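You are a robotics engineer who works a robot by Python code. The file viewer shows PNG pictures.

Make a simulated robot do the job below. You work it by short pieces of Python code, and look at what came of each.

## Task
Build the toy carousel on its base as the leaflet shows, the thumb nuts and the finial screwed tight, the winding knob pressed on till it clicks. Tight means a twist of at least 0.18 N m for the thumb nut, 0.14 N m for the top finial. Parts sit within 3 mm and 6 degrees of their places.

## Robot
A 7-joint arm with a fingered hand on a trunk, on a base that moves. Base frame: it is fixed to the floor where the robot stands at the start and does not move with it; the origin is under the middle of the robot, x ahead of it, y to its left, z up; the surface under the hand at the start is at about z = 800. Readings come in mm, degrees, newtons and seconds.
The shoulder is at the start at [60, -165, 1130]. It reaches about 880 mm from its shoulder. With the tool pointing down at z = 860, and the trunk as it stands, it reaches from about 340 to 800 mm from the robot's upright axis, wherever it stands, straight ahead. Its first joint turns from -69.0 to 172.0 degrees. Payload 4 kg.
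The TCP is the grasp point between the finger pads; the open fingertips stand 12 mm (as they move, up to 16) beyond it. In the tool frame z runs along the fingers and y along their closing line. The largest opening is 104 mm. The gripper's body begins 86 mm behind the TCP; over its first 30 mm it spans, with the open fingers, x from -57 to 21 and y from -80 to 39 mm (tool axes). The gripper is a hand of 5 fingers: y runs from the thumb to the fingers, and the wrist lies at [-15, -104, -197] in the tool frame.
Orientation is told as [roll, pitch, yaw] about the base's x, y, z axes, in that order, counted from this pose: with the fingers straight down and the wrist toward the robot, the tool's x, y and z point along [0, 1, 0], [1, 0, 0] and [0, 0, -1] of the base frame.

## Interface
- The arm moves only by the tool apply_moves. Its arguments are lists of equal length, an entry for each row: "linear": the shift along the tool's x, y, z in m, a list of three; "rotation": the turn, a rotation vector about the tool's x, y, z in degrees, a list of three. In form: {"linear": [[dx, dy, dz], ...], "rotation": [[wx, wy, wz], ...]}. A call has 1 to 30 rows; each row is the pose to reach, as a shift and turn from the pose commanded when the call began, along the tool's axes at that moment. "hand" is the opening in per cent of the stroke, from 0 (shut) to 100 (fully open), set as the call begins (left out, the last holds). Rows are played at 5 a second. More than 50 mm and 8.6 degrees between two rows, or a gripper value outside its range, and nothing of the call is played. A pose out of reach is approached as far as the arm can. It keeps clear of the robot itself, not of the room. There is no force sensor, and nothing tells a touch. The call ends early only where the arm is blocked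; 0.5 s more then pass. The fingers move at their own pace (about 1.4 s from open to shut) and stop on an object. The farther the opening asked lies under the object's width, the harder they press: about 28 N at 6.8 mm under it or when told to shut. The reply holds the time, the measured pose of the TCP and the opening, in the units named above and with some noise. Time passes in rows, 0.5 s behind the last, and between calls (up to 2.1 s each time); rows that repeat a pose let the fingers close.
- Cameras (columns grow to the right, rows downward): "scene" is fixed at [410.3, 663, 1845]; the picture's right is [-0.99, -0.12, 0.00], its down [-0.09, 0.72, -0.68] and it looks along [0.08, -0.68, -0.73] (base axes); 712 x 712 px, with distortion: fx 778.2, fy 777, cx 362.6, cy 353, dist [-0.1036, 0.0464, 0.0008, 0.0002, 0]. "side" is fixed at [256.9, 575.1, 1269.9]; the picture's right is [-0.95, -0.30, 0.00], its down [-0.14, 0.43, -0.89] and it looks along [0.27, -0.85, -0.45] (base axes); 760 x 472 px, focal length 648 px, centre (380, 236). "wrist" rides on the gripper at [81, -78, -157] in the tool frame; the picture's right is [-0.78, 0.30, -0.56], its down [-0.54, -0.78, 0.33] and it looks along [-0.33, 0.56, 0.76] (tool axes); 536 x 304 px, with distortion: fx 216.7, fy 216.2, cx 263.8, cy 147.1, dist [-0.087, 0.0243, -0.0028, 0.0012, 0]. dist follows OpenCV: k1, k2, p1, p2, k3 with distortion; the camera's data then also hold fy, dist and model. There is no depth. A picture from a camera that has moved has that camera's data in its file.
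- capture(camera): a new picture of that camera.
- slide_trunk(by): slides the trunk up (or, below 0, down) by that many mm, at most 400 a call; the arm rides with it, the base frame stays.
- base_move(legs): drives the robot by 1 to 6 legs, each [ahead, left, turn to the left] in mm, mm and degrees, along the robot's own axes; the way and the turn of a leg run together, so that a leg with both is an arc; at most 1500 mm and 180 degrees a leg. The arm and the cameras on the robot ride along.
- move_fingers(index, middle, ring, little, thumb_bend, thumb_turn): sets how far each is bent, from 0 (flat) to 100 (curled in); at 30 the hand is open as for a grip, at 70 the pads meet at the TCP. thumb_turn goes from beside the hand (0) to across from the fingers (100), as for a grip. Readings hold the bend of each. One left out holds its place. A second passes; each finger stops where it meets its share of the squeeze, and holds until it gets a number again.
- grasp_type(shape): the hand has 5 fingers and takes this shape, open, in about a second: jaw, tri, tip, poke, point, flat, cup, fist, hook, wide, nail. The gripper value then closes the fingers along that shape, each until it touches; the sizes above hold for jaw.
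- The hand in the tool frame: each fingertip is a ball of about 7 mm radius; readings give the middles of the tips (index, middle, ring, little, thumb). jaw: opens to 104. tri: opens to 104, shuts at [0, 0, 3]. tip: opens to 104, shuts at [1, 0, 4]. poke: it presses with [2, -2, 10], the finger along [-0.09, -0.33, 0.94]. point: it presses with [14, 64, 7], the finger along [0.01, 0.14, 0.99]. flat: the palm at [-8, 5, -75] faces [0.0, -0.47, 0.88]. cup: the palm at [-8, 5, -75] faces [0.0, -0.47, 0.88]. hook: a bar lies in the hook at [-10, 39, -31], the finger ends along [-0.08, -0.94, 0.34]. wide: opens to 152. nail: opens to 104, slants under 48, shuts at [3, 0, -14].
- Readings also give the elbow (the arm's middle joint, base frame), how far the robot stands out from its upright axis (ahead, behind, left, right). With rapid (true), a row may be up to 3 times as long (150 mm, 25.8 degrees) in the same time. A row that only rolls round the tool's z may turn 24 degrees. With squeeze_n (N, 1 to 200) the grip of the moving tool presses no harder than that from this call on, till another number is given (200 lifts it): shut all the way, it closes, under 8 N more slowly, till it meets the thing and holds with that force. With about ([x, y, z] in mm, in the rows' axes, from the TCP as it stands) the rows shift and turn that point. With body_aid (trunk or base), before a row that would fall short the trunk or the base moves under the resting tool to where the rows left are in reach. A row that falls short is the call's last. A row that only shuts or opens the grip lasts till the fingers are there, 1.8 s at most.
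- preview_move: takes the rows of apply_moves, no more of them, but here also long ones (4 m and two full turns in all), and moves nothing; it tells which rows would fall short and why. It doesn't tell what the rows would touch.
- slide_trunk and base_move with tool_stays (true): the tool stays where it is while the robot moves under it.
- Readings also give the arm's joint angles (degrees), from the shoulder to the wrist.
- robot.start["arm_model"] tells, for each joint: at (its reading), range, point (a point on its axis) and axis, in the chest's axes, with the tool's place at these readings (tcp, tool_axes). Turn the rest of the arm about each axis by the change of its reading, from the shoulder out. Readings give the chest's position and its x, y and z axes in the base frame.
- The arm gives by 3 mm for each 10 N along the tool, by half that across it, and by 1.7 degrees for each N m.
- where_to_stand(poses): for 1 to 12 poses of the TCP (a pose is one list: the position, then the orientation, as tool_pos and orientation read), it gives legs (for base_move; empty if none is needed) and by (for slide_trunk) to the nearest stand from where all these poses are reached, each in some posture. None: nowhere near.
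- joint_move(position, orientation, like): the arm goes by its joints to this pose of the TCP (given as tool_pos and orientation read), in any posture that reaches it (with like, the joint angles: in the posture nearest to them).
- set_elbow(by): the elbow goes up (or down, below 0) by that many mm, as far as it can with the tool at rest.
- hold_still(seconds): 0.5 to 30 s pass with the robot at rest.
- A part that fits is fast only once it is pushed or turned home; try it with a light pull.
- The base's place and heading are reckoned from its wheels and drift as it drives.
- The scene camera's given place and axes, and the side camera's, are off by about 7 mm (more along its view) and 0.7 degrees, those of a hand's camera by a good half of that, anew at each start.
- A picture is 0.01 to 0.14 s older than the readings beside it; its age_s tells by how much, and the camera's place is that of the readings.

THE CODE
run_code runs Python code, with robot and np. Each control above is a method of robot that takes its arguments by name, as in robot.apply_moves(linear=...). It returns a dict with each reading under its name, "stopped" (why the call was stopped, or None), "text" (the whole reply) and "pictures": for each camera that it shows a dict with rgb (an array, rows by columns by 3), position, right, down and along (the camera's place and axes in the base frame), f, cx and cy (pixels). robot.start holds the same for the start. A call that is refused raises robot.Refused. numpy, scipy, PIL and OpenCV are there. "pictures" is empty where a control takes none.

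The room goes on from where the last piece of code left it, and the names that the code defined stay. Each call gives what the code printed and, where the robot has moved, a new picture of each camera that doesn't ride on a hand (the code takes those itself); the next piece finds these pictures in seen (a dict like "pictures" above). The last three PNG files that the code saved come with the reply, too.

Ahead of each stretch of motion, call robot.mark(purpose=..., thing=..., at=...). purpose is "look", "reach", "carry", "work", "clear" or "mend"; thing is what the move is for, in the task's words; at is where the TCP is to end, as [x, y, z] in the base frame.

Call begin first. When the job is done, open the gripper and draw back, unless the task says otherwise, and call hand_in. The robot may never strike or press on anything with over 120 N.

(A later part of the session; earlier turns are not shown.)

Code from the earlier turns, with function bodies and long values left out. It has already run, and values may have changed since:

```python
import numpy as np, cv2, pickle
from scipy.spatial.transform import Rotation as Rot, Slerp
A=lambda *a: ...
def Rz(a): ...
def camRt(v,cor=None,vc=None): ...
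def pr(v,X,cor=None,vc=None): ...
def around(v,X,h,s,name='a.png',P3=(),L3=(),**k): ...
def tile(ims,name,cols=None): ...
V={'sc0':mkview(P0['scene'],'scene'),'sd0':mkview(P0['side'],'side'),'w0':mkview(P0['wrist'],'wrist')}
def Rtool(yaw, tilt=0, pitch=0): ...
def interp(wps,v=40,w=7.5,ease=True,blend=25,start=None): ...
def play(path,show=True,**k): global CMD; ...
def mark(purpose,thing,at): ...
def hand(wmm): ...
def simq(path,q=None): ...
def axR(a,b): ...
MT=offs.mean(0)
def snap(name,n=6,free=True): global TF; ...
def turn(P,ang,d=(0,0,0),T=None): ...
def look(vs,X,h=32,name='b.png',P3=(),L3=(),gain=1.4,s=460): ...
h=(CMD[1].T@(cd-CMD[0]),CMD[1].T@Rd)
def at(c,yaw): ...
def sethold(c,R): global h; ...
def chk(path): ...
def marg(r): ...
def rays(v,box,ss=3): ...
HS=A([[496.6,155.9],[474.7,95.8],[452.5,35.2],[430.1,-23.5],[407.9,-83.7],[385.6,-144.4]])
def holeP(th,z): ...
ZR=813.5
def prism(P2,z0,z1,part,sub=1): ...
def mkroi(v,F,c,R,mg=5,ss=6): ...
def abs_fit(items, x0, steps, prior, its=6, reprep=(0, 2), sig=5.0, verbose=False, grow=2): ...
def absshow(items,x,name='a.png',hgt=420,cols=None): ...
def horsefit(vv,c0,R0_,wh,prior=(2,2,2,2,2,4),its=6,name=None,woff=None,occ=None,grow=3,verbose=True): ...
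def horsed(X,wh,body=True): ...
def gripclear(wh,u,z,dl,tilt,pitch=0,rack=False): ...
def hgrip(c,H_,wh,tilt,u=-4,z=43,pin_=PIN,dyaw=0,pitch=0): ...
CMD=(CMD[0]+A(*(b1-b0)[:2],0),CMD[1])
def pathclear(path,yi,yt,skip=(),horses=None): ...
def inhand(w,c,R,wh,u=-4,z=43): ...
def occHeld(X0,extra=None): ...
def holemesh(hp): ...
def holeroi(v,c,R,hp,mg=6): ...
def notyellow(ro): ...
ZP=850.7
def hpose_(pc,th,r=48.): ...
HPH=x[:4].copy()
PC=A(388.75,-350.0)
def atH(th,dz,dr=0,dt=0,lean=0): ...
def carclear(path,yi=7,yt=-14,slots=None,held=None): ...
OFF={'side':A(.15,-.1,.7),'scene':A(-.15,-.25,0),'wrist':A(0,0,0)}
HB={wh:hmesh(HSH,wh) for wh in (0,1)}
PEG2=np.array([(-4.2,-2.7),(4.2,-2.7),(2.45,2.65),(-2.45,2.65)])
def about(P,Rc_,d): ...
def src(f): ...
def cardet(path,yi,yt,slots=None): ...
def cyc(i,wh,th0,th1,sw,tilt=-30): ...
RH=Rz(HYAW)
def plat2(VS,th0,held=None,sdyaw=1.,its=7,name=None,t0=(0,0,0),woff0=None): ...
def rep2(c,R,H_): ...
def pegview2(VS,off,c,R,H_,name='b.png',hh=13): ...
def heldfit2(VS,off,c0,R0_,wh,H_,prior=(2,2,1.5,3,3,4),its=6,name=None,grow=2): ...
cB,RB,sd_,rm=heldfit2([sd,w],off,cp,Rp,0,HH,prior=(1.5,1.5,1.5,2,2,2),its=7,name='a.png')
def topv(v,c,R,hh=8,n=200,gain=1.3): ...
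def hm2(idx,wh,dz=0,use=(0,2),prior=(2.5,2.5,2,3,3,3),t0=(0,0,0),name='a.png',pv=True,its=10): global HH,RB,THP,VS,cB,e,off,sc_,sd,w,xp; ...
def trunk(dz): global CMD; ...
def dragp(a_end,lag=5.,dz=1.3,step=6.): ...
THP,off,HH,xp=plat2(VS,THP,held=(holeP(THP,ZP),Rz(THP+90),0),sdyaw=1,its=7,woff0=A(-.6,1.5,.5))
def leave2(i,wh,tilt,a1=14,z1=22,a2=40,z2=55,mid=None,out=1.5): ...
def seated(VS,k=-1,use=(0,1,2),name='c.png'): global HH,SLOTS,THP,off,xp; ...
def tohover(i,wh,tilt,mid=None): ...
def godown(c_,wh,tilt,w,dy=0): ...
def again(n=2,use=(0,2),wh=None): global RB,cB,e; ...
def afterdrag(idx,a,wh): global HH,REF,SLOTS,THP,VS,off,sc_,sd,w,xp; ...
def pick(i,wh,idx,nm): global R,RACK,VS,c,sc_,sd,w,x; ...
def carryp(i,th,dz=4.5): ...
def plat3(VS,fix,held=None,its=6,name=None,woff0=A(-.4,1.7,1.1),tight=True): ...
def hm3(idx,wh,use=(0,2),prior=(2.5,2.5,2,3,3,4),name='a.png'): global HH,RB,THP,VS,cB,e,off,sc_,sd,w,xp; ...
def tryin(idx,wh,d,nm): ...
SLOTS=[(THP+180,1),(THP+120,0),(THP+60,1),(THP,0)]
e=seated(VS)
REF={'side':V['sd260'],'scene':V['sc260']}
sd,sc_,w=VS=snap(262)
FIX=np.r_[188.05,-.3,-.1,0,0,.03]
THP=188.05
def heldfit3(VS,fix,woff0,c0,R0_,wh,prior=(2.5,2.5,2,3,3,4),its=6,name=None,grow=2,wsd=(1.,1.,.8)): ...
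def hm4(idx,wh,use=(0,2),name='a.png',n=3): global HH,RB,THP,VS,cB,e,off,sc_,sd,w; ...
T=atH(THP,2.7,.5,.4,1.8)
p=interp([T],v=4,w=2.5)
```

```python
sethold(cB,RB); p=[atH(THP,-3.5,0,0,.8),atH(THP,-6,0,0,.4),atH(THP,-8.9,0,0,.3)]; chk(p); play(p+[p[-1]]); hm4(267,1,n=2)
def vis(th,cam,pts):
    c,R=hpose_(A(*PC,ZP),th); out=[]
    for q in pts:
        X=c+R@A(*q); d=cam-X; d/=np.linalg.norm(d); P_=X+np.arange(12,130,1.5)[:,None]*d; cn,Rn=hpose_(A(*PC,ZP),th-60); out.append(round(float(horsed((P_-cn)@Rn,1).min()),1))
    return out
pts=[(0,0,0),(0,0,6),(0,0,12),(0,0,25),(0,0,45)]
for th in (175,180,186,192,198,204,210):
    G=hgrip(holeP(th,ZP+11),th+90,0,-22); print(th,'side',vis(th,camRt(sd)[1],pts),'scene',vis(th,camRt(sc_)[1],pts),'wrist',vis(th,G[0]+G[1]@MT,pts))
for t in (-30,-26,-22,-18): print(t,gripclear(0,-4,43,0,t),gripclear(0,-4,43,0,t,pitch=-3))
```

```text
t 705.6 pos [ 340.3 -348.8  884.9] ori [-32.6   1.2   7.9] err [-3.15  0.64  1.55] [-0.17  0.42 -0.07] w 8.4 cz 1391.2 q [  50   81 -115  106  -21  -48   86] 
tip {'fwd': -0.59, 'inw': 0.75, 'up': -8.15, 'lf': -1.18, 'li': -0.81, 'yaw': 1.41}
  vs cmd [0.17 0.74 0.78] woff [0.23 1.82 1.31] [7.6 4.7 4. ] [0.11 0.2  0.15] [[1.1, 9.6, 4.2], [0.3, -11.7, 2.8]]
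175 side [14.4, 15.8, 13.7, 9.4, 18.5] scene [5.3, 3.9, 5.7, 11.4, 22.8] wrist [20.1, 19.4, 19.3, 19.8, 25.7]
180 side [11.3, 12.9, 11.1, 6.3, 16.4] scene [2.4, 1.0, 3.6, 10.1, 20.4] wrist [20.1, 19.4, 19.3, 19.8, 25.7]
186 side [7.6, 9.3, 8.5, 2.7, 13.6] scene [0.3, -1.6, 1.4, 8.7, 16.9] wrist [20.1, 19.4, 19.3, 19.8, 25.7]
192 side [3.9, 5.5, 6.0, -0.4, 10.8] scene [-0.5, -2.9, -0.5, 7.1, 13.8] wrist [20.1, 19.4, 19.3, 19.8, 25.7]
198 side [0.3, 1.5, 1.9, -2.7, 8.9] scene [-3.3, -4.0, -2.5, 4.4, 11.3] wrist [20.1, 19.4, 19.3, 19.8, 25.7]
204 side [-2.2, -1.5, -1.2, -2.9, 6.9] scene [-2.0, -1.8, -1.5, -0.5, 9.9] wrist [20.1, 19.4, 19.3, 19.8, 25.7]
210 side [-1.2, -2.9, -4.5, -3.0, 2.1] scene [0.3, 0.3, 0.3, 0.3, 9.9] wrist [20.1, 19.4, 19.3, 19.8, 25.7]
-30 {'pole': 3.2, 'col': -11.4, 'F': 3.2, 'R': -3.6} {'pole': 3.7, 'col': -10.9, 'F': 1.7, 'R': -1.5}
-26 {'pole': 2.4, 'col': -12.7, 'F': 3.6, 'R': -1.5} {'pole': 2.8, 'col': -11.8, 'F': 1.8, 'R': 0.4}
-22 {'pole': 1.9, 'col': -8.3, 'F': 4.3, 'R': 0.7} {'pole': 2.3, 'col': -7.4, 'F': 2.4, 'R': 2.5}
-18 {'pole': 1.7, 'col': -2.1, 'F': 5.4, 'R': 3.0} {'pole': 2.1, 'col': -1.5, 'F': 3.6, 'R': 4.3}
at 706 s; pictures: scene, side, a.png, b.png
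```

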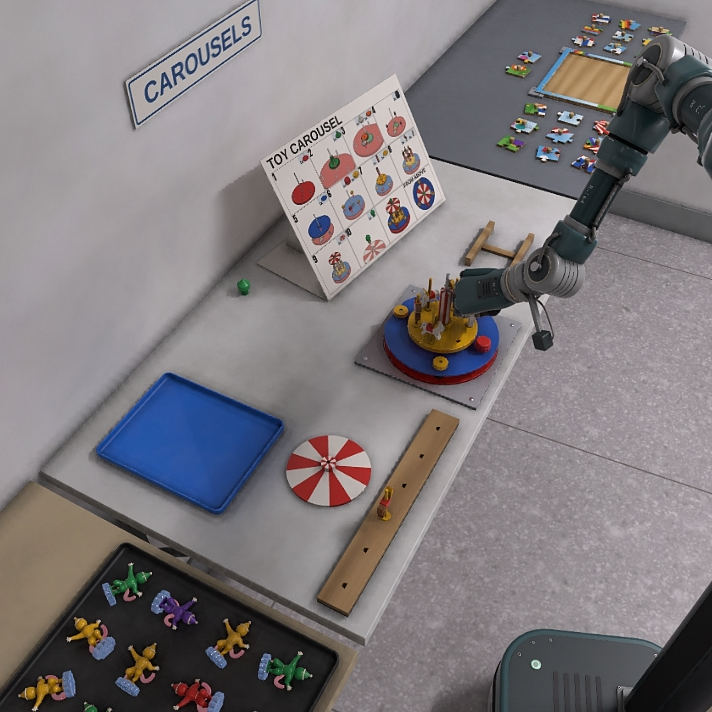

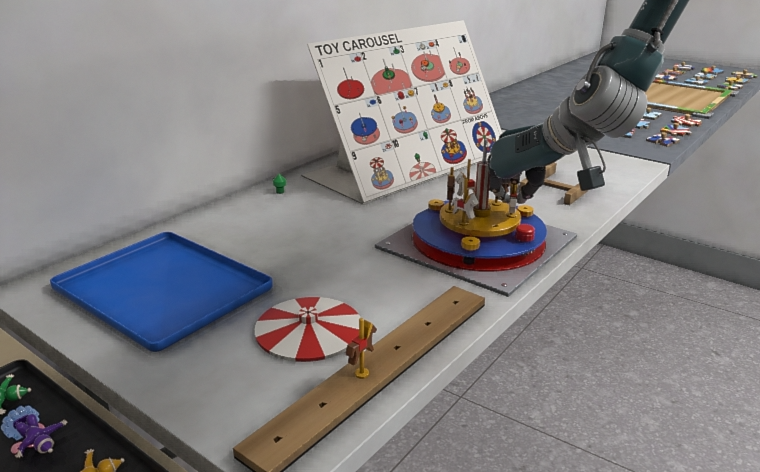

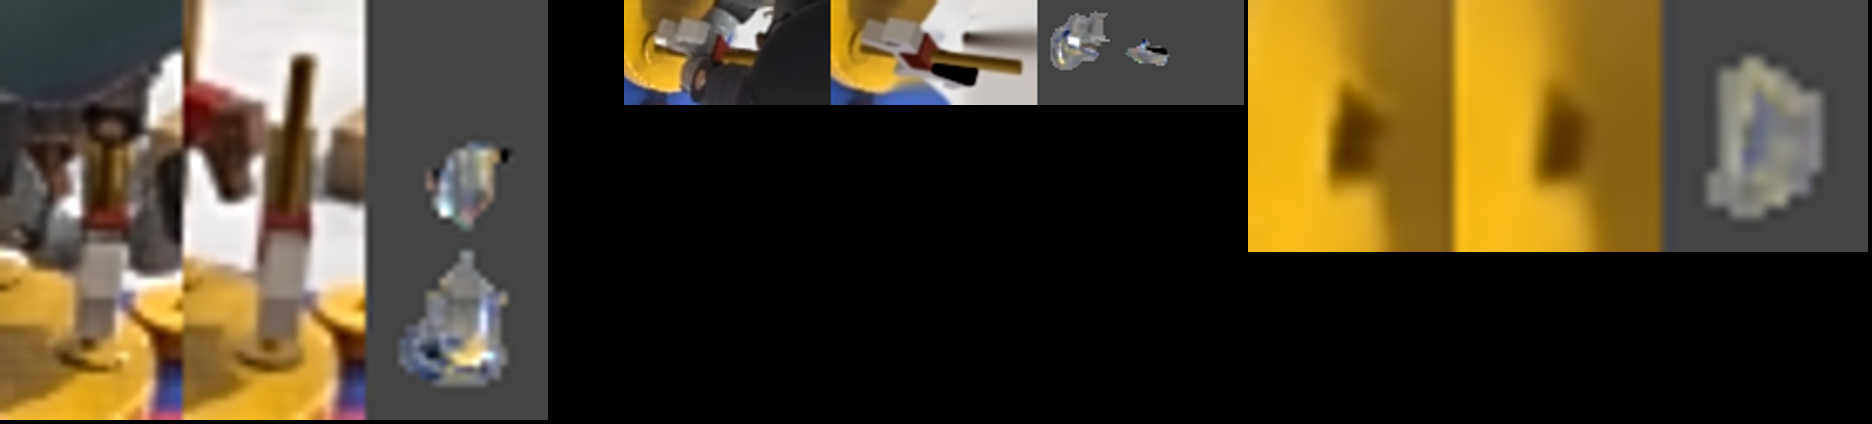

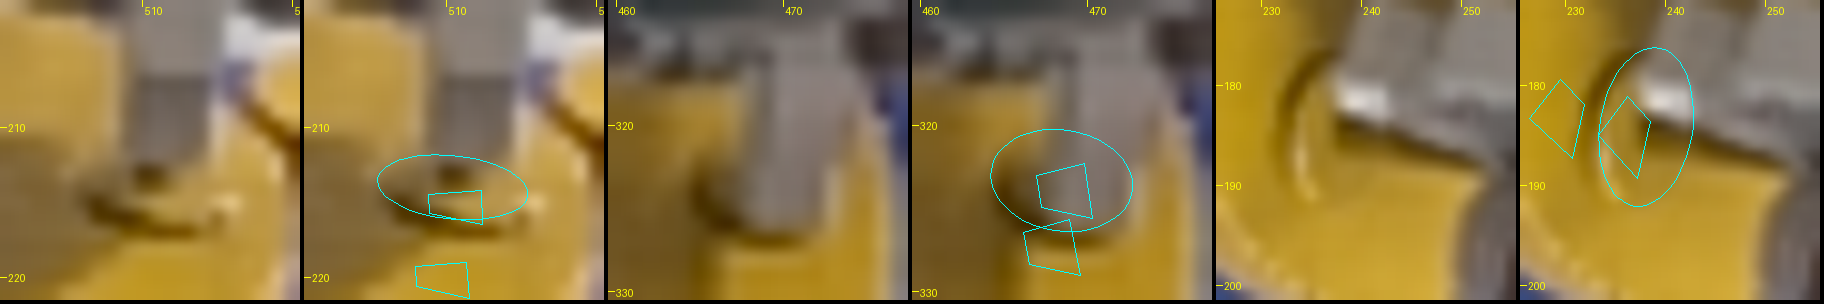

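```python
for t in (-30,-26,-22,-18,-14):
    for pt in (0,-4): print(t,pt,gripclear(0,-4,43,90,t,pitch=pt))
```

```text
-30 0 {'pole': 5.7, 'col': 7.2, 'F': 26.1, 'R': 2.0}
-30 -4 {'pole': 5.2, 'col': 4.9, 'F': 25.9, 'R': 2.3}
-26 0 {'pole': 5.4, 'col': 6.1, 'F': 26.1, 'R': 4.8}
-26 -4 {'pole': 4.9, 'col': 3.4, 'F': 26.0, 'R': 5.1}
-22 0 {'pole': 5.0, 'col': 5.2, 'F': 25.7, 'R': 7.7}
-22 -4 {'pole': 4.6, 'col': 1.1, 'F': 24.8, 'R': 7.8}
-18 0 {'pole': 4.0, 'col': 4.5, 'F': 22.3, 'R': 10.6}
-18 -4 {'pole': 4.4, 'col': 1.0, 'F': 21.4, 'R': 10.6}
-14 0 {'pole': 3.4, 'col': 4.0, 'F': 19.0, 'R': 13.4}
-14 -4 {'pole': 4.1, 'col': 0.8, 'F': 18.0, 'R': 13.5}
at 706 s; pictures: none, as the robot has not moved
```

```python
p=dragp(57.5,lag=5,dz=.3); print(carclear(p,9.6,-12,slots=[])); chk(p); mark('work','platform',p[-1][0]); play(p)
afterdrag(268,55,1); print(SLOTS)
```

```text
[6, 6, 6, 6, 6, 6, 6, 6, 6, 6, 6, 6, 6, 6, 6, 6]
t 709.1 pos [ 363.1 -388.1  885.1] ori [-32.3   1.   65.1] err [-1.65  0.68  1.75] [-0.14  0.27 -0.37] w 4.4 cz 1391.2 q [  52   84 -117   78 -146  -32  168] 
holes [1, 0, 1] yaw 243.42+-1.16 shift [ 0.27  0.03 -0.03] tilt [-3.32 -1.31] woff [1.16 0.59 1.73]
holes [1, 0, 1] yaw 243.18+-0.76 shift [ 0.26  0.05 -0.22] tilt [-2.84 -2.81] woff [1.04 0.55 1.69]
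tip {'fwd': 4.63, 'inw': 0.47, 'up': -9.14, 'lf': -10.43, 'li': -4.53, 'yaw': -9.49}
[np.float64(7.688276137780205)] [[0.8, 7.7, 4.0], [-0.3, -7.2, 1.9]]
[(np.float64(483.1479521049442), 1), (np.float64(423.1479521049442), 0), (np.float64(363.1479521049442), 1), (np.float64(303.1479521049442), 0), (np.float64(243.17741682188083), 1)]
at 709 s; pictures: scene, side, c.png, b.png
```

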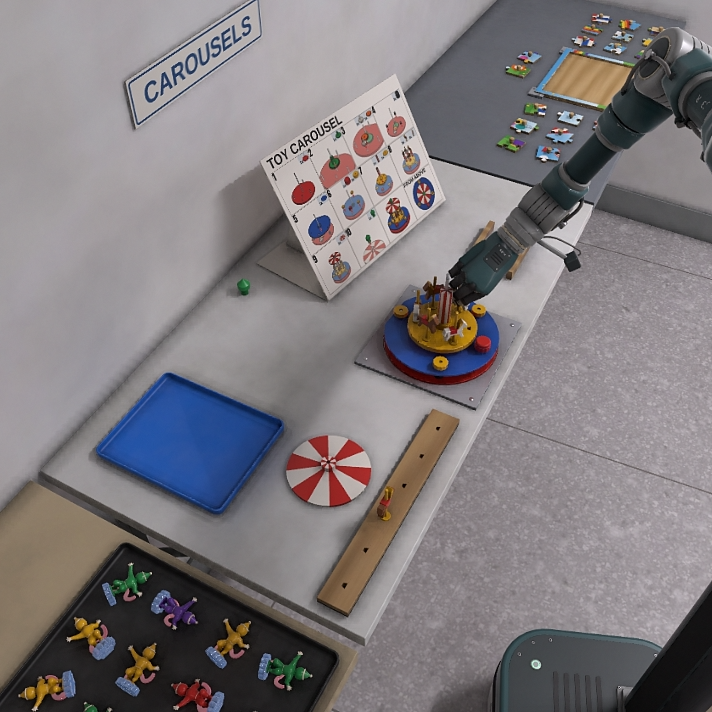

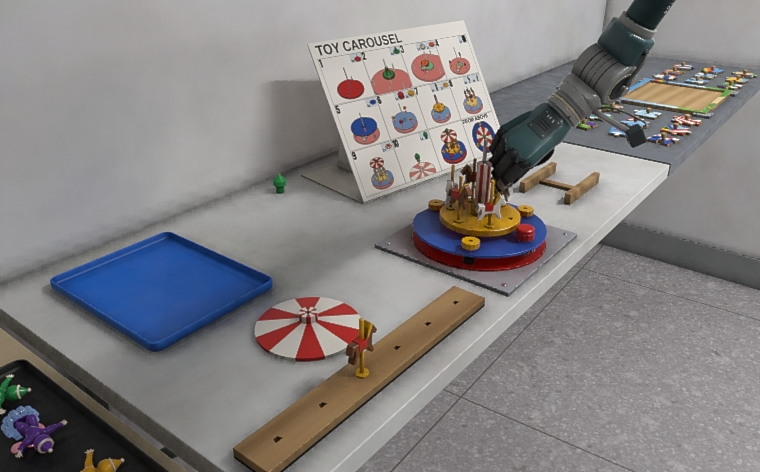

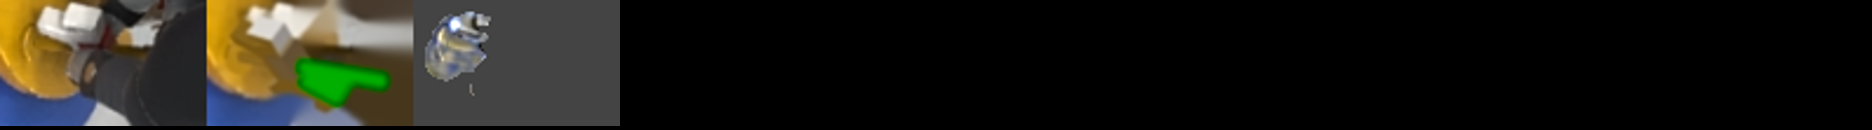

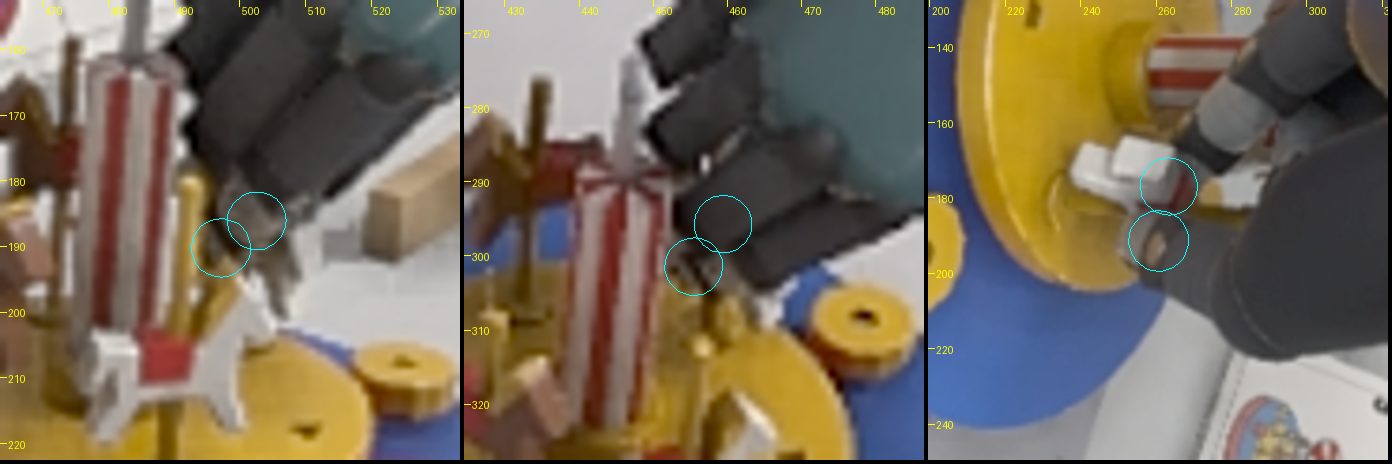

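```python
for th in (172,176,180,184): print(th,np.round(pr(sd,holeP(th,ZP)+OFF['side']+A(-.3,-.1,0)),1),np.round(pr(w,holeP(th,ZP)+A(0,1.5,1)),1))
tile([around(sd,holeP(178,ZP),14,14,ret=True),around(w,holeP(178,ZP),20,10,ret=True),around(w,holeP(238,ZP+20),35,5.7,ret=True)],'a.png')
for th,wh in ((117,1),(57,0),(-3,1)):
    c,R=hpose_(A(*PC,ZP),th)
    for _ in range(2): c,R,x=horsefit([sd,sc_],c,R,wh,prior=(3,3,.5,1,1,3),its=6,occ=lambda ro:np.zeros(ro.im.shape[:2],bool),verbose=False,name='b.png' if th==117 else None)
    print(th,np.round(c,1),np.degrees(np.arctan2(c[1]-PC[1],c[0]-PC[0])),np.hypot(*(c[:2]-PC)),np.round(np.degrees(R[:2,2]),1))
```

```text
172 [509.5 218.7] [228.3 127.2]
176 [510.  217.9] [227.5 130.6]
180 [510.4 217. ] [226.8 134. ]
184 [510.6 216.1] [226.2 137.6]
117 [ 367.6 -305.9  852.3] 115.64178696660868 48.87180219258474 [-0.3 -0.5]
57 [ 415.6 -308.8  852.6] 56.85934931984959 49.1442669594081 [-0.8 -0.9]
-3 [ 436.1 -353.7  851.3] -4.427564061950972 47.45769590367892 [ 0.3 -0.6]
at 709 s; pictures: a.png, b.png
```

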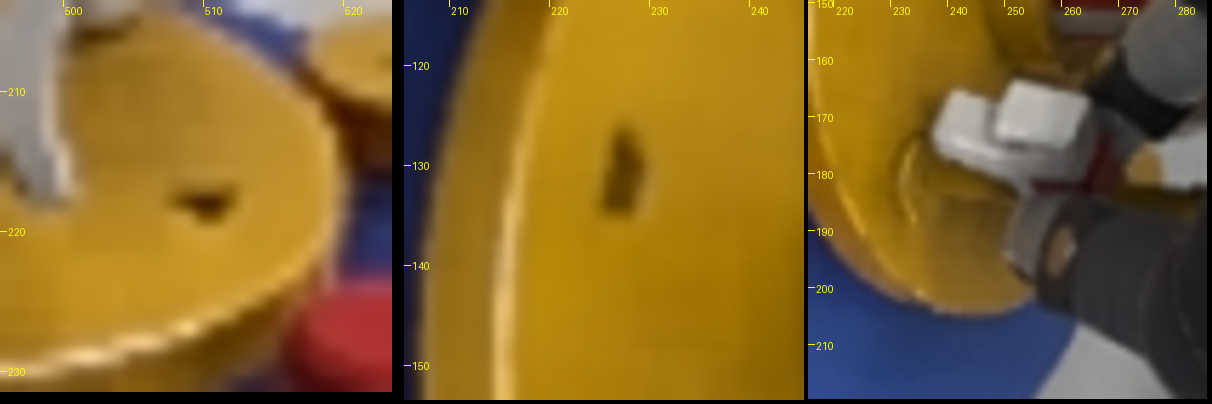

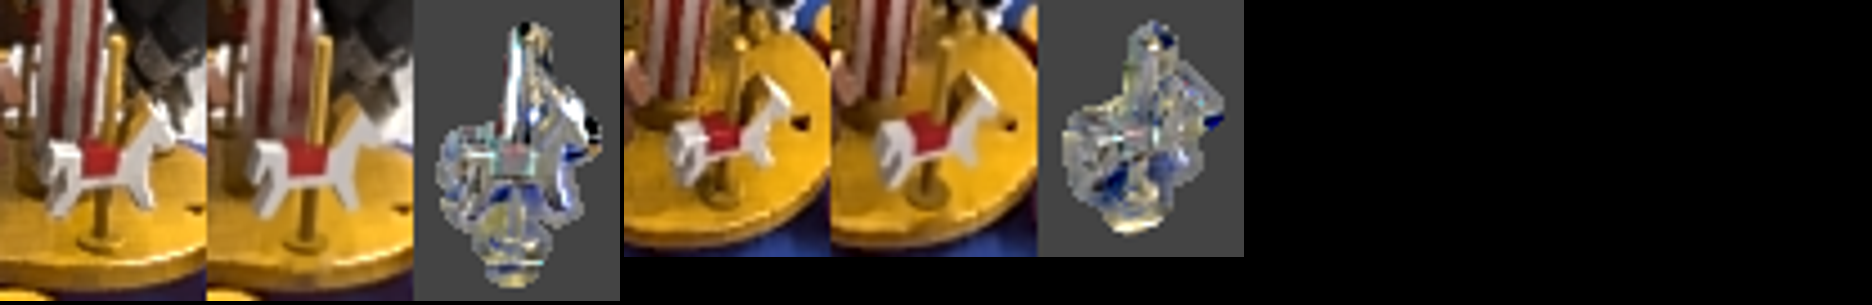

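```python
THP=236.; SLOTS=[(THP+240,1),(THP+180,0),(THP+120,1),(THP+60,0),(THP,1)]
def leave3(i,wh,tilt,yb=6):
    ch,Rh=hpose_(A(*PC,ZP),SLOTS[-1][0]); P0=CMD[0]+CMD[1]@A(0,0,3)
    o1=about(P0,Rz(-yb/2),(-1.,0,.5)) if False else (P0+Rh@A(-1,0,.5)-Rz(-yb/2)@CMD[1]@A(0,0,3),Rz(-yb/2)@CMD[1])
    ob=(P0-Rz(-yb)@CMD[1]@A(0,0,3),Rz(-yb)@CMD[1])
    o2=turn(PC,-14,A(0,0,24)+Rh@A(0,-3,0),ob); o3=turn(PC,-32,A(0,0,58)+Rh@A(-3,-6,0),ob)
    return o1,interp([o2,o3],v=16,w=8,blend=8,start=o1)
o1,p=leave3(2,0,-22); print(len(p)); cardet([CMD],7.7,-7.2,slots=SLOTS[-1:]); cardet([o1]+p,17,-18.2,slots=[SLOTS[0],SLOTS[-1]]); chk([o1]+p)
```

```text
6
[ 365. -389.  883.] {'col': (6.2, 'R', 99), 'axle': (12.8, 'R', 99), 'h236': (-7.8, 'T', 0)}
[ 364. -388.  884.] {'col': (4.0, 'I', 14), 'axle': (12.0, 'I', 14), 'h476': (24.0, 'I', 42), 'h236': (1.6, 'M', 99)}
[ 362. -387.  889.] {'col': (4.1, 'I', 17), 'axle': (12.1, 'I', 17), 'h476': (24.4, 'I', 39), 'h236': (3.1, 'T', 0)}
[ 358. -386.  899.] {'col': (4.4, 'I', 20), 'axle': (12.4, 'I', 20), 'h476': (26.9, 'I', 37), 'h236': (7.4, 'T', 0)}
[ 354. -384.  909.] {'col': (4.8, 'I', 23), 'axle': (12.8, 'I', 23), 'h476': (28.2, 'I', 45), 'h236': (8.7, 'I', 0)}
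[ 349. -380.  922.] {'col': (5.8, 'I', 23), 'axle': (13.8, 'I', 23), 'h476': (30.9, 'I', 37), 'h236': (10.8, 'I', 0)}
[ 344. -375.  935.] {'col': (8.9, 'I', 14), 'axle': (15.2, 'I', 23), 'h476': (37.2, 'I', 37), 'h236': (14.6, 'I', 0)}
[ 342. -373.  941.] {'col': (12.9, 'I', 14), 'axle': (16.1, 'I', 25), 'h476': (41.3, 'I', 31), 'h236': (18.7, 'I', 0)}
at 709 s; pictures: scene, side
```

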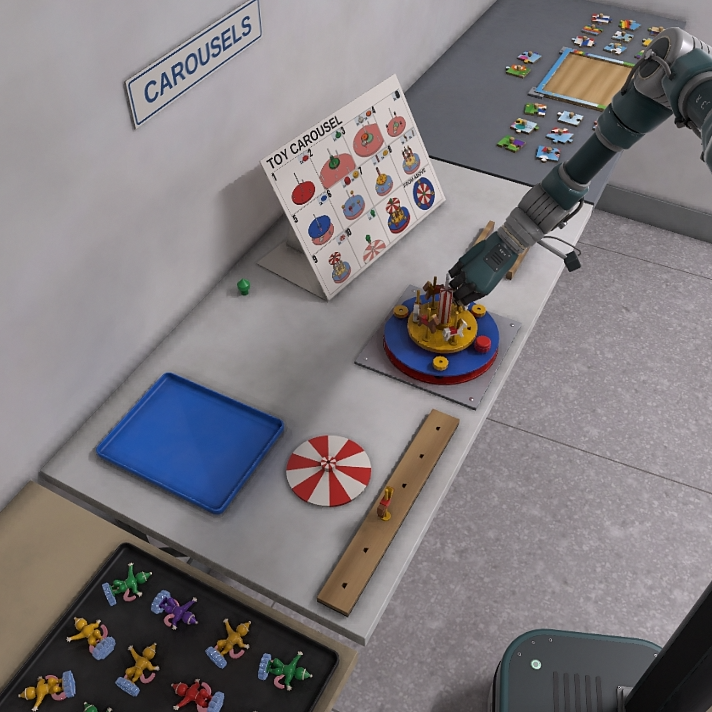

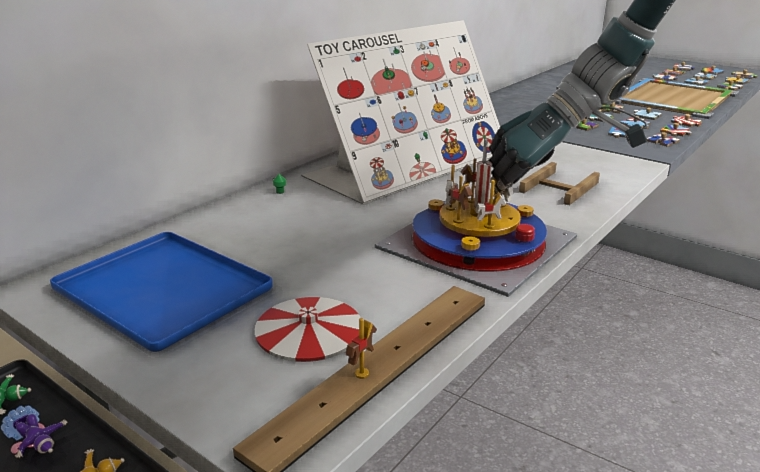

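```python
mark('clear','white horse',p[-1][0]); play([o1,o1]+p,hand=hand(20)); VS=snap(269); sd,sc_,w=VS; REF={'side':sd,'scene':sc_}
def lasthole(VS,th0,wo=A(0,1.3,.7),name=None):
    pc0=A(*PC,ZP)+A(-.3,-.1,.03); F=holemesh(HPH); items=[]; x0=np.r_[th0,wo,0,0]
    for v in VS:
        fn=lambda x,v=v:(F,*hpose_(pc0+(x[1:4] if v['cam']=='wrist' else OFF[v['cam']])+A(x[4],x[5],0),x[0])); _,c,R=fn(x0); ro=holeroi(v,c,R,HPH)
        if ro is not None and notyellow(ro).mean()<.5: items.append((ro,fn,[0,1,2,3,4,5],notyellow))
    x,sd_,rm=abs_fit(items,x0,A(.35,.3,.3,.3,.3,.3),(x0,A(2,.7,.7,.7,.25,.25)),its=7,reprep=(0,2,4),grow=2)
    if name: absshow(items,x,name,hgt=130,cols=3)
    print(len(items),np.round(x,2),np.round(sd_,2)); return x
x_=lasthole(VS,176,name='c.png'); look(VS,A(*PC,885),75)
c,R=hpose_(A(*PC,ZP),x_[0]+60)
for _ in range(2): c,R,x=horsefit([w],c,R,1,prior=(.6,.6,1,3,3,4),its=6,woff=(1,1,1),occ=occHeld(c+A(0,0,35)),verbose=False)
e=rep2(c,R,hpose_(A(*PC,ZP),x_[0]+60))
```

```text
t 711.1 pos [ 339.4 -373.9  943.2] ori [-32.3   1.   27.3] err [-2.75 -0.52  1.85] [ 0.06  0.3  -0.17] w 22.5 cz 1390.2 q [  47   95 -107  108  -41  -25   87] 
3 [175.7    0.05   0.9    0.93  -0.07  -0.02] [0.33 0.32 0.23 0.41 0.09 0.24]
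tip {'fwd': -1.64, 'inw': 0.78, 'up': -8.44, 'lf': 2.59, 'li': -0.38, 'yaw': 3.3}
at 711 s; pictures: scene, side, c.png, b.png
```

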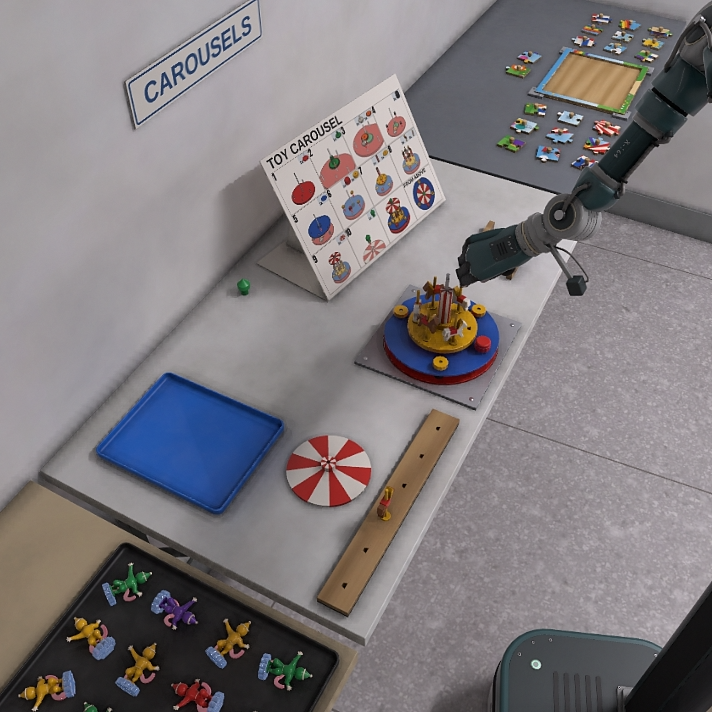

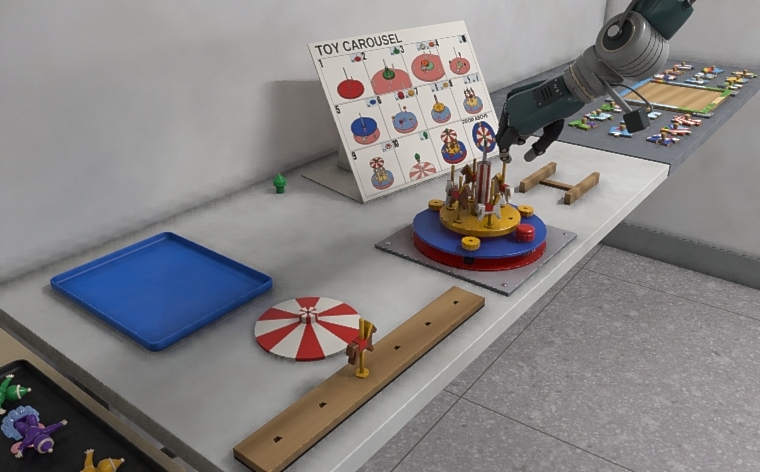

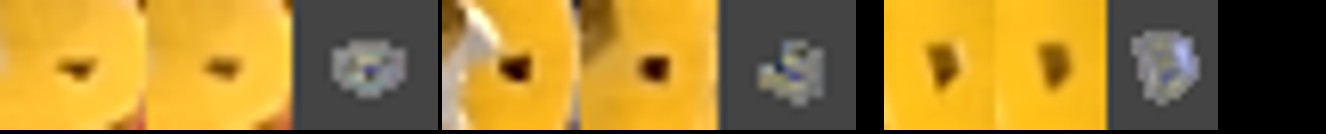

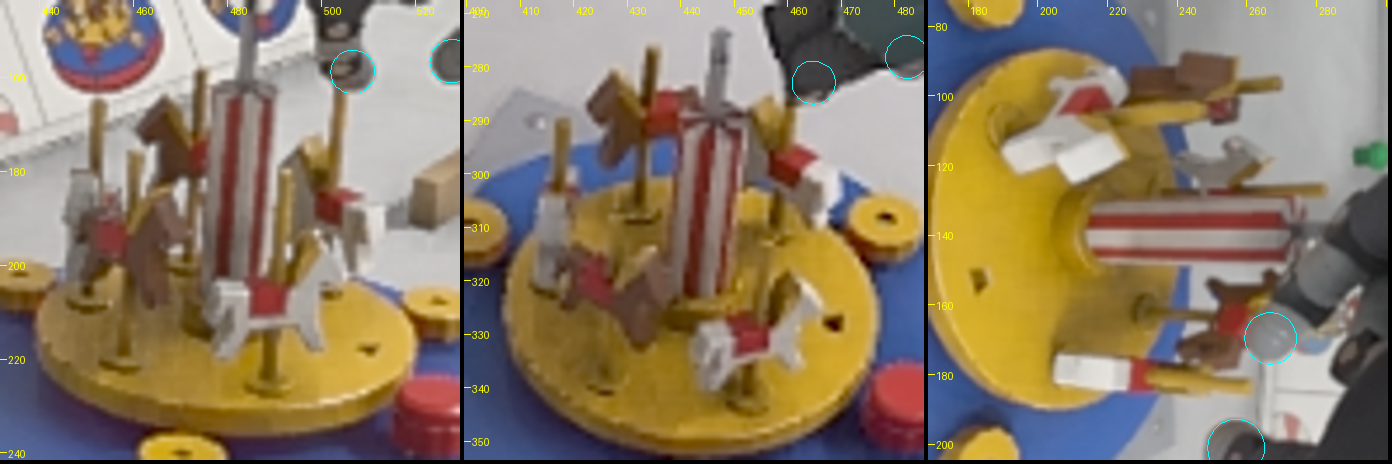

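```python
THP=175.7; SLOTS=[(THP+300,1),(THP+240,0),(THP+180,1),(THP+120,0),(THP+60,1)]; FIX=np.r_[THP,-.37,-.12,0,0,.03]
p,G=tohover(2,0,-22,mid=(A(318,-275,965),Rtool(8,-28))); print(carclear(p,19.5,-20.7),marg(simq(p))); chk(p); mark('reach','brown horse',G[0]); play(p,hand=hand(25))
sd,sc_,w=VS=snap(270)
c_,R_,_=horsefit([w],A(*HS[2],ZR),RH,0,prior=(3,3,1,0,0,0),name='a.png'); print(np.round(w['T'][0]-CMD[0],2))
if np.linalg.norm(c_-A(*HS[2],ZR))<2.5:
    G,p=godown(c_,0,-22,w,dy=-.8); G=(G[0]+.3*G[1][:,2],G[1]); p[-1]=G; print(pathclear(p,19.5,-20.7)); chk(p)
    play(p); sd,sc_,w=VS=snap(271)
    c_,R_,_=horsefit([w],A(*HS[2],ZR),RH,0,prior=(3,3,1,0,0,0),name='b.png',occ=occHeld(A(*HS[2],ZR+43))); print(inhand(w,c_,R_,0))
```

```text
[16, 26, 45, 65, 93, 120, 139, 144, 110, 77, 48, 32, 17, 12] (array([112,  44,  41,  15, 130,  13,  81]), np.float64(0.04), array([ 47,  21, -92,  91,  14, -99,  91]))
t 714.3 pos [457.8  47.  884.8] ori [-22.3   0.1 -21.1] err [-1.2  -0.76  1.52] [-0.24  0.2  -0.2 ] w 28.0 cz 1389.6 q [  49   22  -94   92   16 -100   93] 
horse [450.07  37.4  811.98] lean [0. 0.] yaw -110.9 sd [0.03 0.12 0.11 0.   0.   0.  ]  [3.3]
[-0.48 -0.76  0.6 ]
4.5
t 715.4 pos [453.7  40.6 856.9] ori [-22.4   0.2 -21.1] err [-0.69 -0.61  0.43] [-0.3   0.33 -0.2 ] w 28.0 cz 1389.6 q [ 46  21 -95  88  14 -96  94] 
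horse [449.39  35.85 812.6 ] lean [0. 0.] yaw -110.9 sd [0.06 0.19 0.16 0.   0.   0.  ]  [4.]
[-1.6 -2.4  1.7]
at 715 s; pictures: scene, side, a.png, b.png
```

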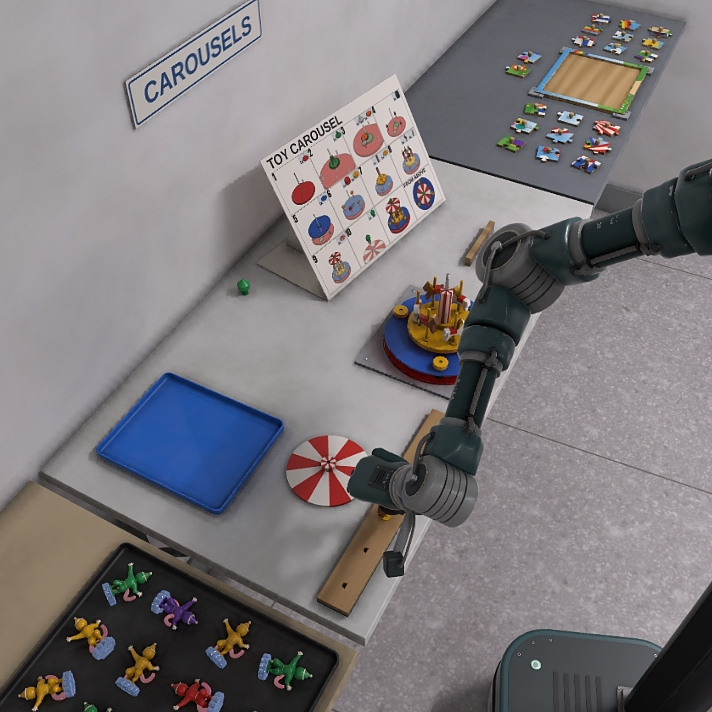

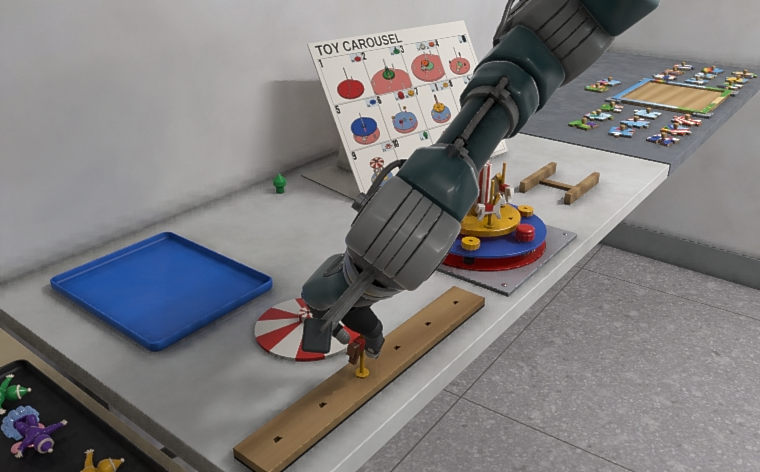

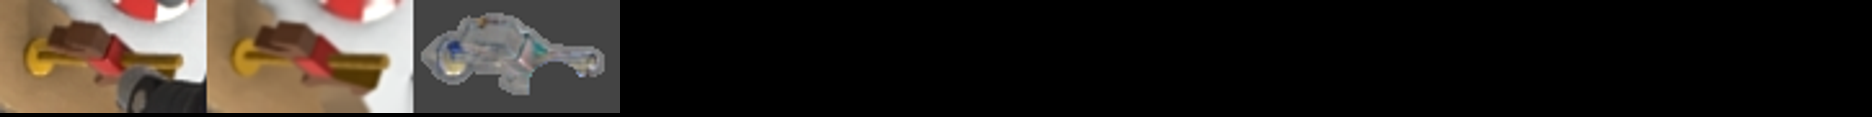

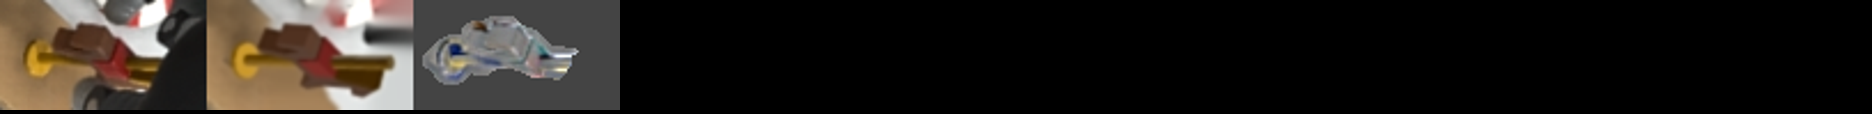

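```python
G=(CMD[0]+CMD[1]@A(-2,-.3,0),CMD[1]); play([G],hand=hand(17),squeeze_n=9)
pick(2,0,272,'brown horse')
```

```text
t 716.1 pos [452.5  39.9 857.5] ori [-22.4   0.2 -21.1] err [-0.94  0.32  0.28] [-0.3   0.33 -0.2 ] w 22.3 cz 1389.6 q [ 46  21 -95  88  14 -97  94] 
t 717.2 pos [452.6  40.  857.5] ori [-22.4   0.2 -21.1] err [-0.84  0.42  0.28] [-0.3   0.33 -0.2 ] w 5.4 cz 1389.6 q [ 46  21 -95  88  14 -97  94] 
[1.1, 8.4, 4.1] [0.0, -12.0, 3.2]
t 718.6 pos [452.7  39.1 879.8] ori [-22.3   0.2 -21.1] err [-0.74 -0.48 -1.42] [-0.21  0.29 -0.2 ] w 5.8 cz 1389.6 q [  48   23  -94   93   15 -100   93] 
[1.1, 8.4, 4.1] [-0.5, -11.1, 3.0]
horse [449.34  37.39 838.41] lean [ 0.77 -3.4 ] yaw -111.1 sd [0.1  0.23 0.17 0.11 0.21 0.3 ] woff [ 0.02 -0.49 -0.26] [6.  5.3]
horse [448.76  38.68 839.5 ] lean [ 0.86 -4.36] yaw -110.7 sd [0.11 0.24 0.2  0.12 0.17 0.27] woff [ 0.45 -0.73 -1.05] [5.  4.9]
[-1.7 -1.1 -0.1]
(array([13.41, -2.85, 40.34]), array([[-0.9 ,  0.02, -0.43],
       [ 0.  ,  1.  ,  0.04],
       [ 0.43,  0.04, -0.9 ]]))
at 719 s; pictures: scene, side, a.png, b.png
```

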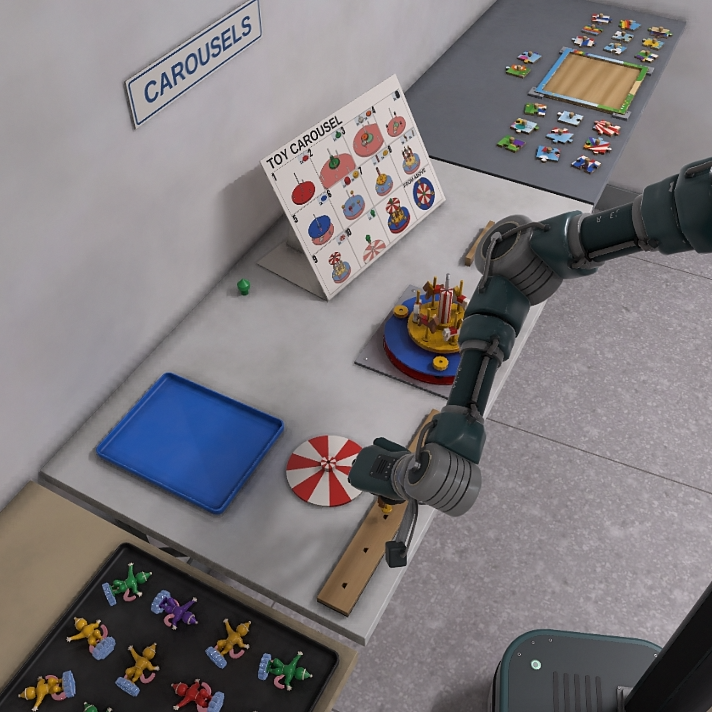

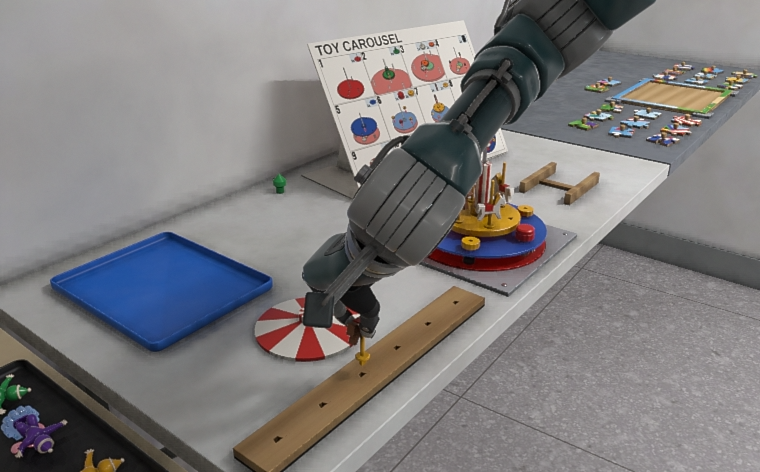

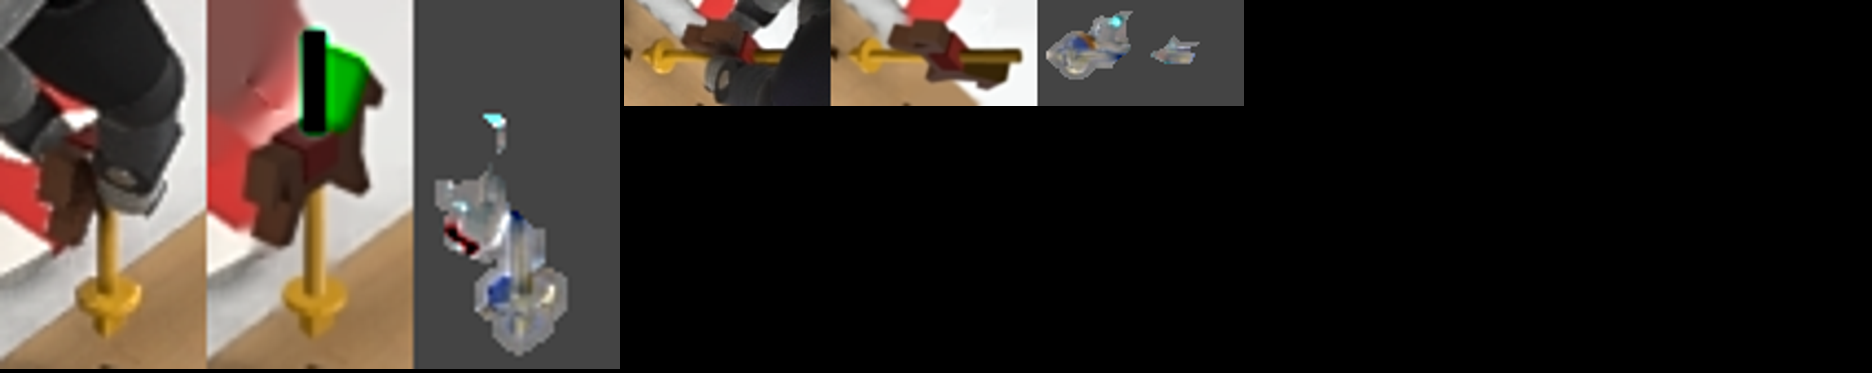

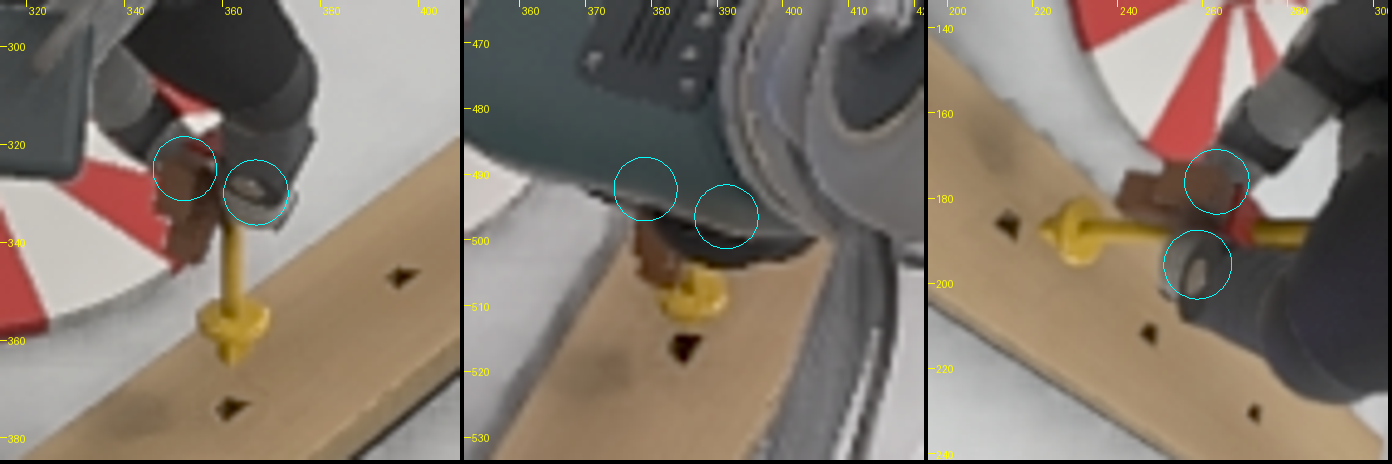

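```python
RACK=[]
Rr=Rz(-110.9); Rm=Rot.from_rotvec(.8*Rot.from_matrix(R@Rr.T).as_rotvec()).as_matrix()@Rr; cm=c+R@A(0,0,40)-Rm@A(0,0,40)
sethold(cm+x[6:]-(w['T'][0]-CMD[0]),Rm); print(h)
c0=A(*HS[2],0); wp=[at(c0+A(-14,-4,870),-110),at(A(385,-70,905),-104),at(A(322,-230,912),-96),atH(THP,42,32),atH(THP,26,8),atH(THP,16,.5,0),atH(THP,7.5,-1,0,1.)]
p=interp(wp,v=36,w=6,blend=14); print(len(p),carclear(p,8.4,-11.5,held=0),marg(simq(p))); chk(p); cardet(p[-5:]+[atH(THP,2,0,0,1.5),atH(THP,-8.8,0,0,0)],8.4,-11.5,slots=[SLOTS[0],SLOTS[-1]])
```

```text
(array([12.94, -2.52, 40.58]), array([[-0.91,  0.02, -0.42],
       [ 0.  ,  1.  ,  0.03],
       [ 0.42,  0.03, -0.91]]))
15 [266, 252, 224, 199, 173, 144, 117, 92, 73, 61, 44, 30, 40, 17, 7] (array([114,  46,  38,  14, 150,   9,  79]), np.float64(0.01), array([  49,   84, -109,  110,  -10,  -49,   89]))
[ 319. -267.  950.] {'col': (85.4, 'I', 6), 'axle': (80.8, 'R', 99), 'h475': (51.6, 'I', 0), 'h235': (117.9, 'I', 0)}
[ 315. -302.  947.] {'col': (61.1, 'I', 15), 'axle': (60.4, 'R', 99), 'h475': (37.6, 'I', 15), 'h235': (88.0, 'I', 0)}
[ 311. -336.  944.] {'col': (46.5, 'I', 18), 'axle': (46.7, 'I', 38), 'h475': (43.6, 'I', 21), 'h235': (60.2, 'I', 0)}
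[ 337. -341.  925.] {'col': (16.7, 'I', 23), 'axle': (22.8, 'M', 99), 'h475': (20.6, 'I', 26), 'h235': (41.2, 'I', 0)}
[ 344. -341.  909.] {'col': (9.1, 'M', 99), 'axle': (11.9, 'R', 99), 'h475': (11.5, 'I', 38), 'h235': (31.4, 'I', 0)}
[ 344. -341.  904.] {'col': (7.9, 'M', 99), 'axle': (10.8, 'R', 99), 'h475': (8.4, 'I', 44), 'h235': (29.0, 'I', 0)}
[ 342. -341.  893.] {'col': (9.5, 'M', 99), 'axle': (12.8, 'R', 99), 'h475': (2.7, 'I', 52), 'h235': (26.6, 'I', 0)}
at 719 s; pictures: scene, side
```

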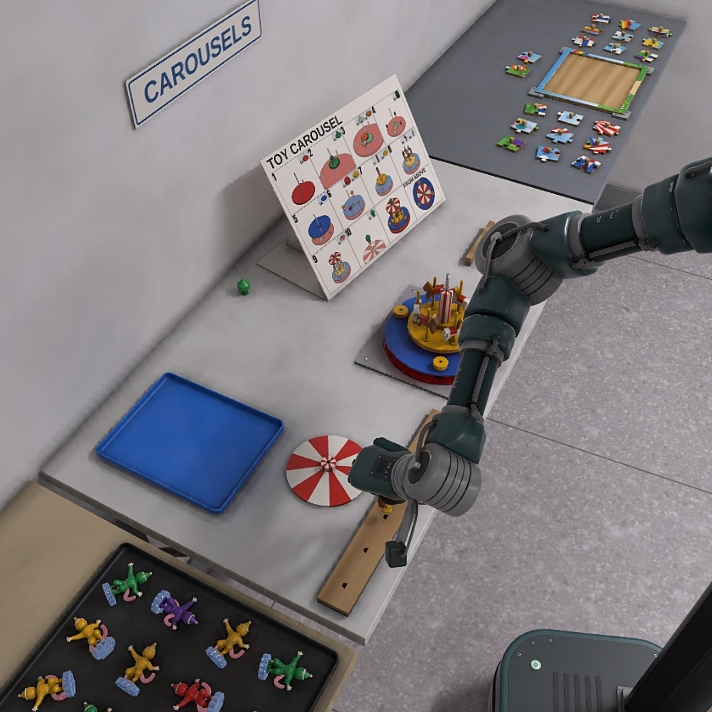

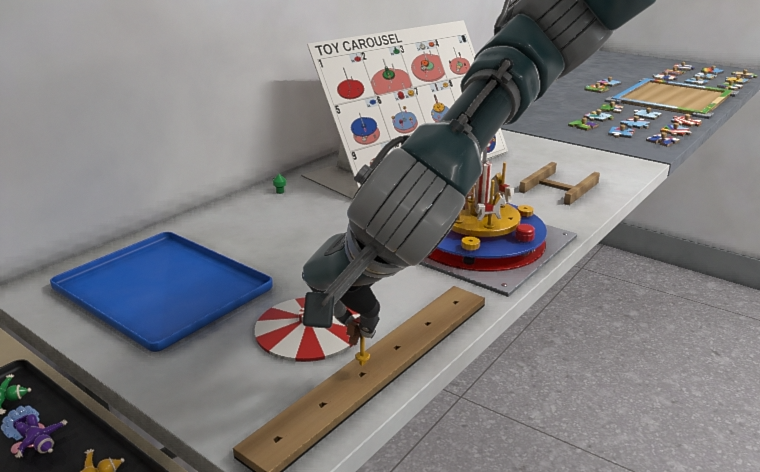

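```python
play(p+[p[-1]]); hm4(273,0,n=4); look(VS,holeP(THP,895),60,'c.png')
```

```text
t 722.1 pos [ 341.5 -339.4  911.6] ori [-25.   -0.7  -4.6] err [-2.82  1.81  2.53] [ 0.04  0.19 -0.12] w 5.8 cz 1388.5 q [  47   85 -106  112   -9  -50   88] 
tip {'fwd': -1.77, 'inw': -1.12, 'up': 9.12, 'lf': 1.43, 'li': 1.48, 'yaw': 1.18}
  vs cmd [-2.29  1.59  1.65] woff [ 1.31  0.02 -0.76] [6.2 5.1] [0.07 0.21 0.13] [[1.1, 8.4, 4.1], [-0.5, -11.1, 3.0]]
at 722 s; pictures: scene, side, a.png, b.png, c.png
```

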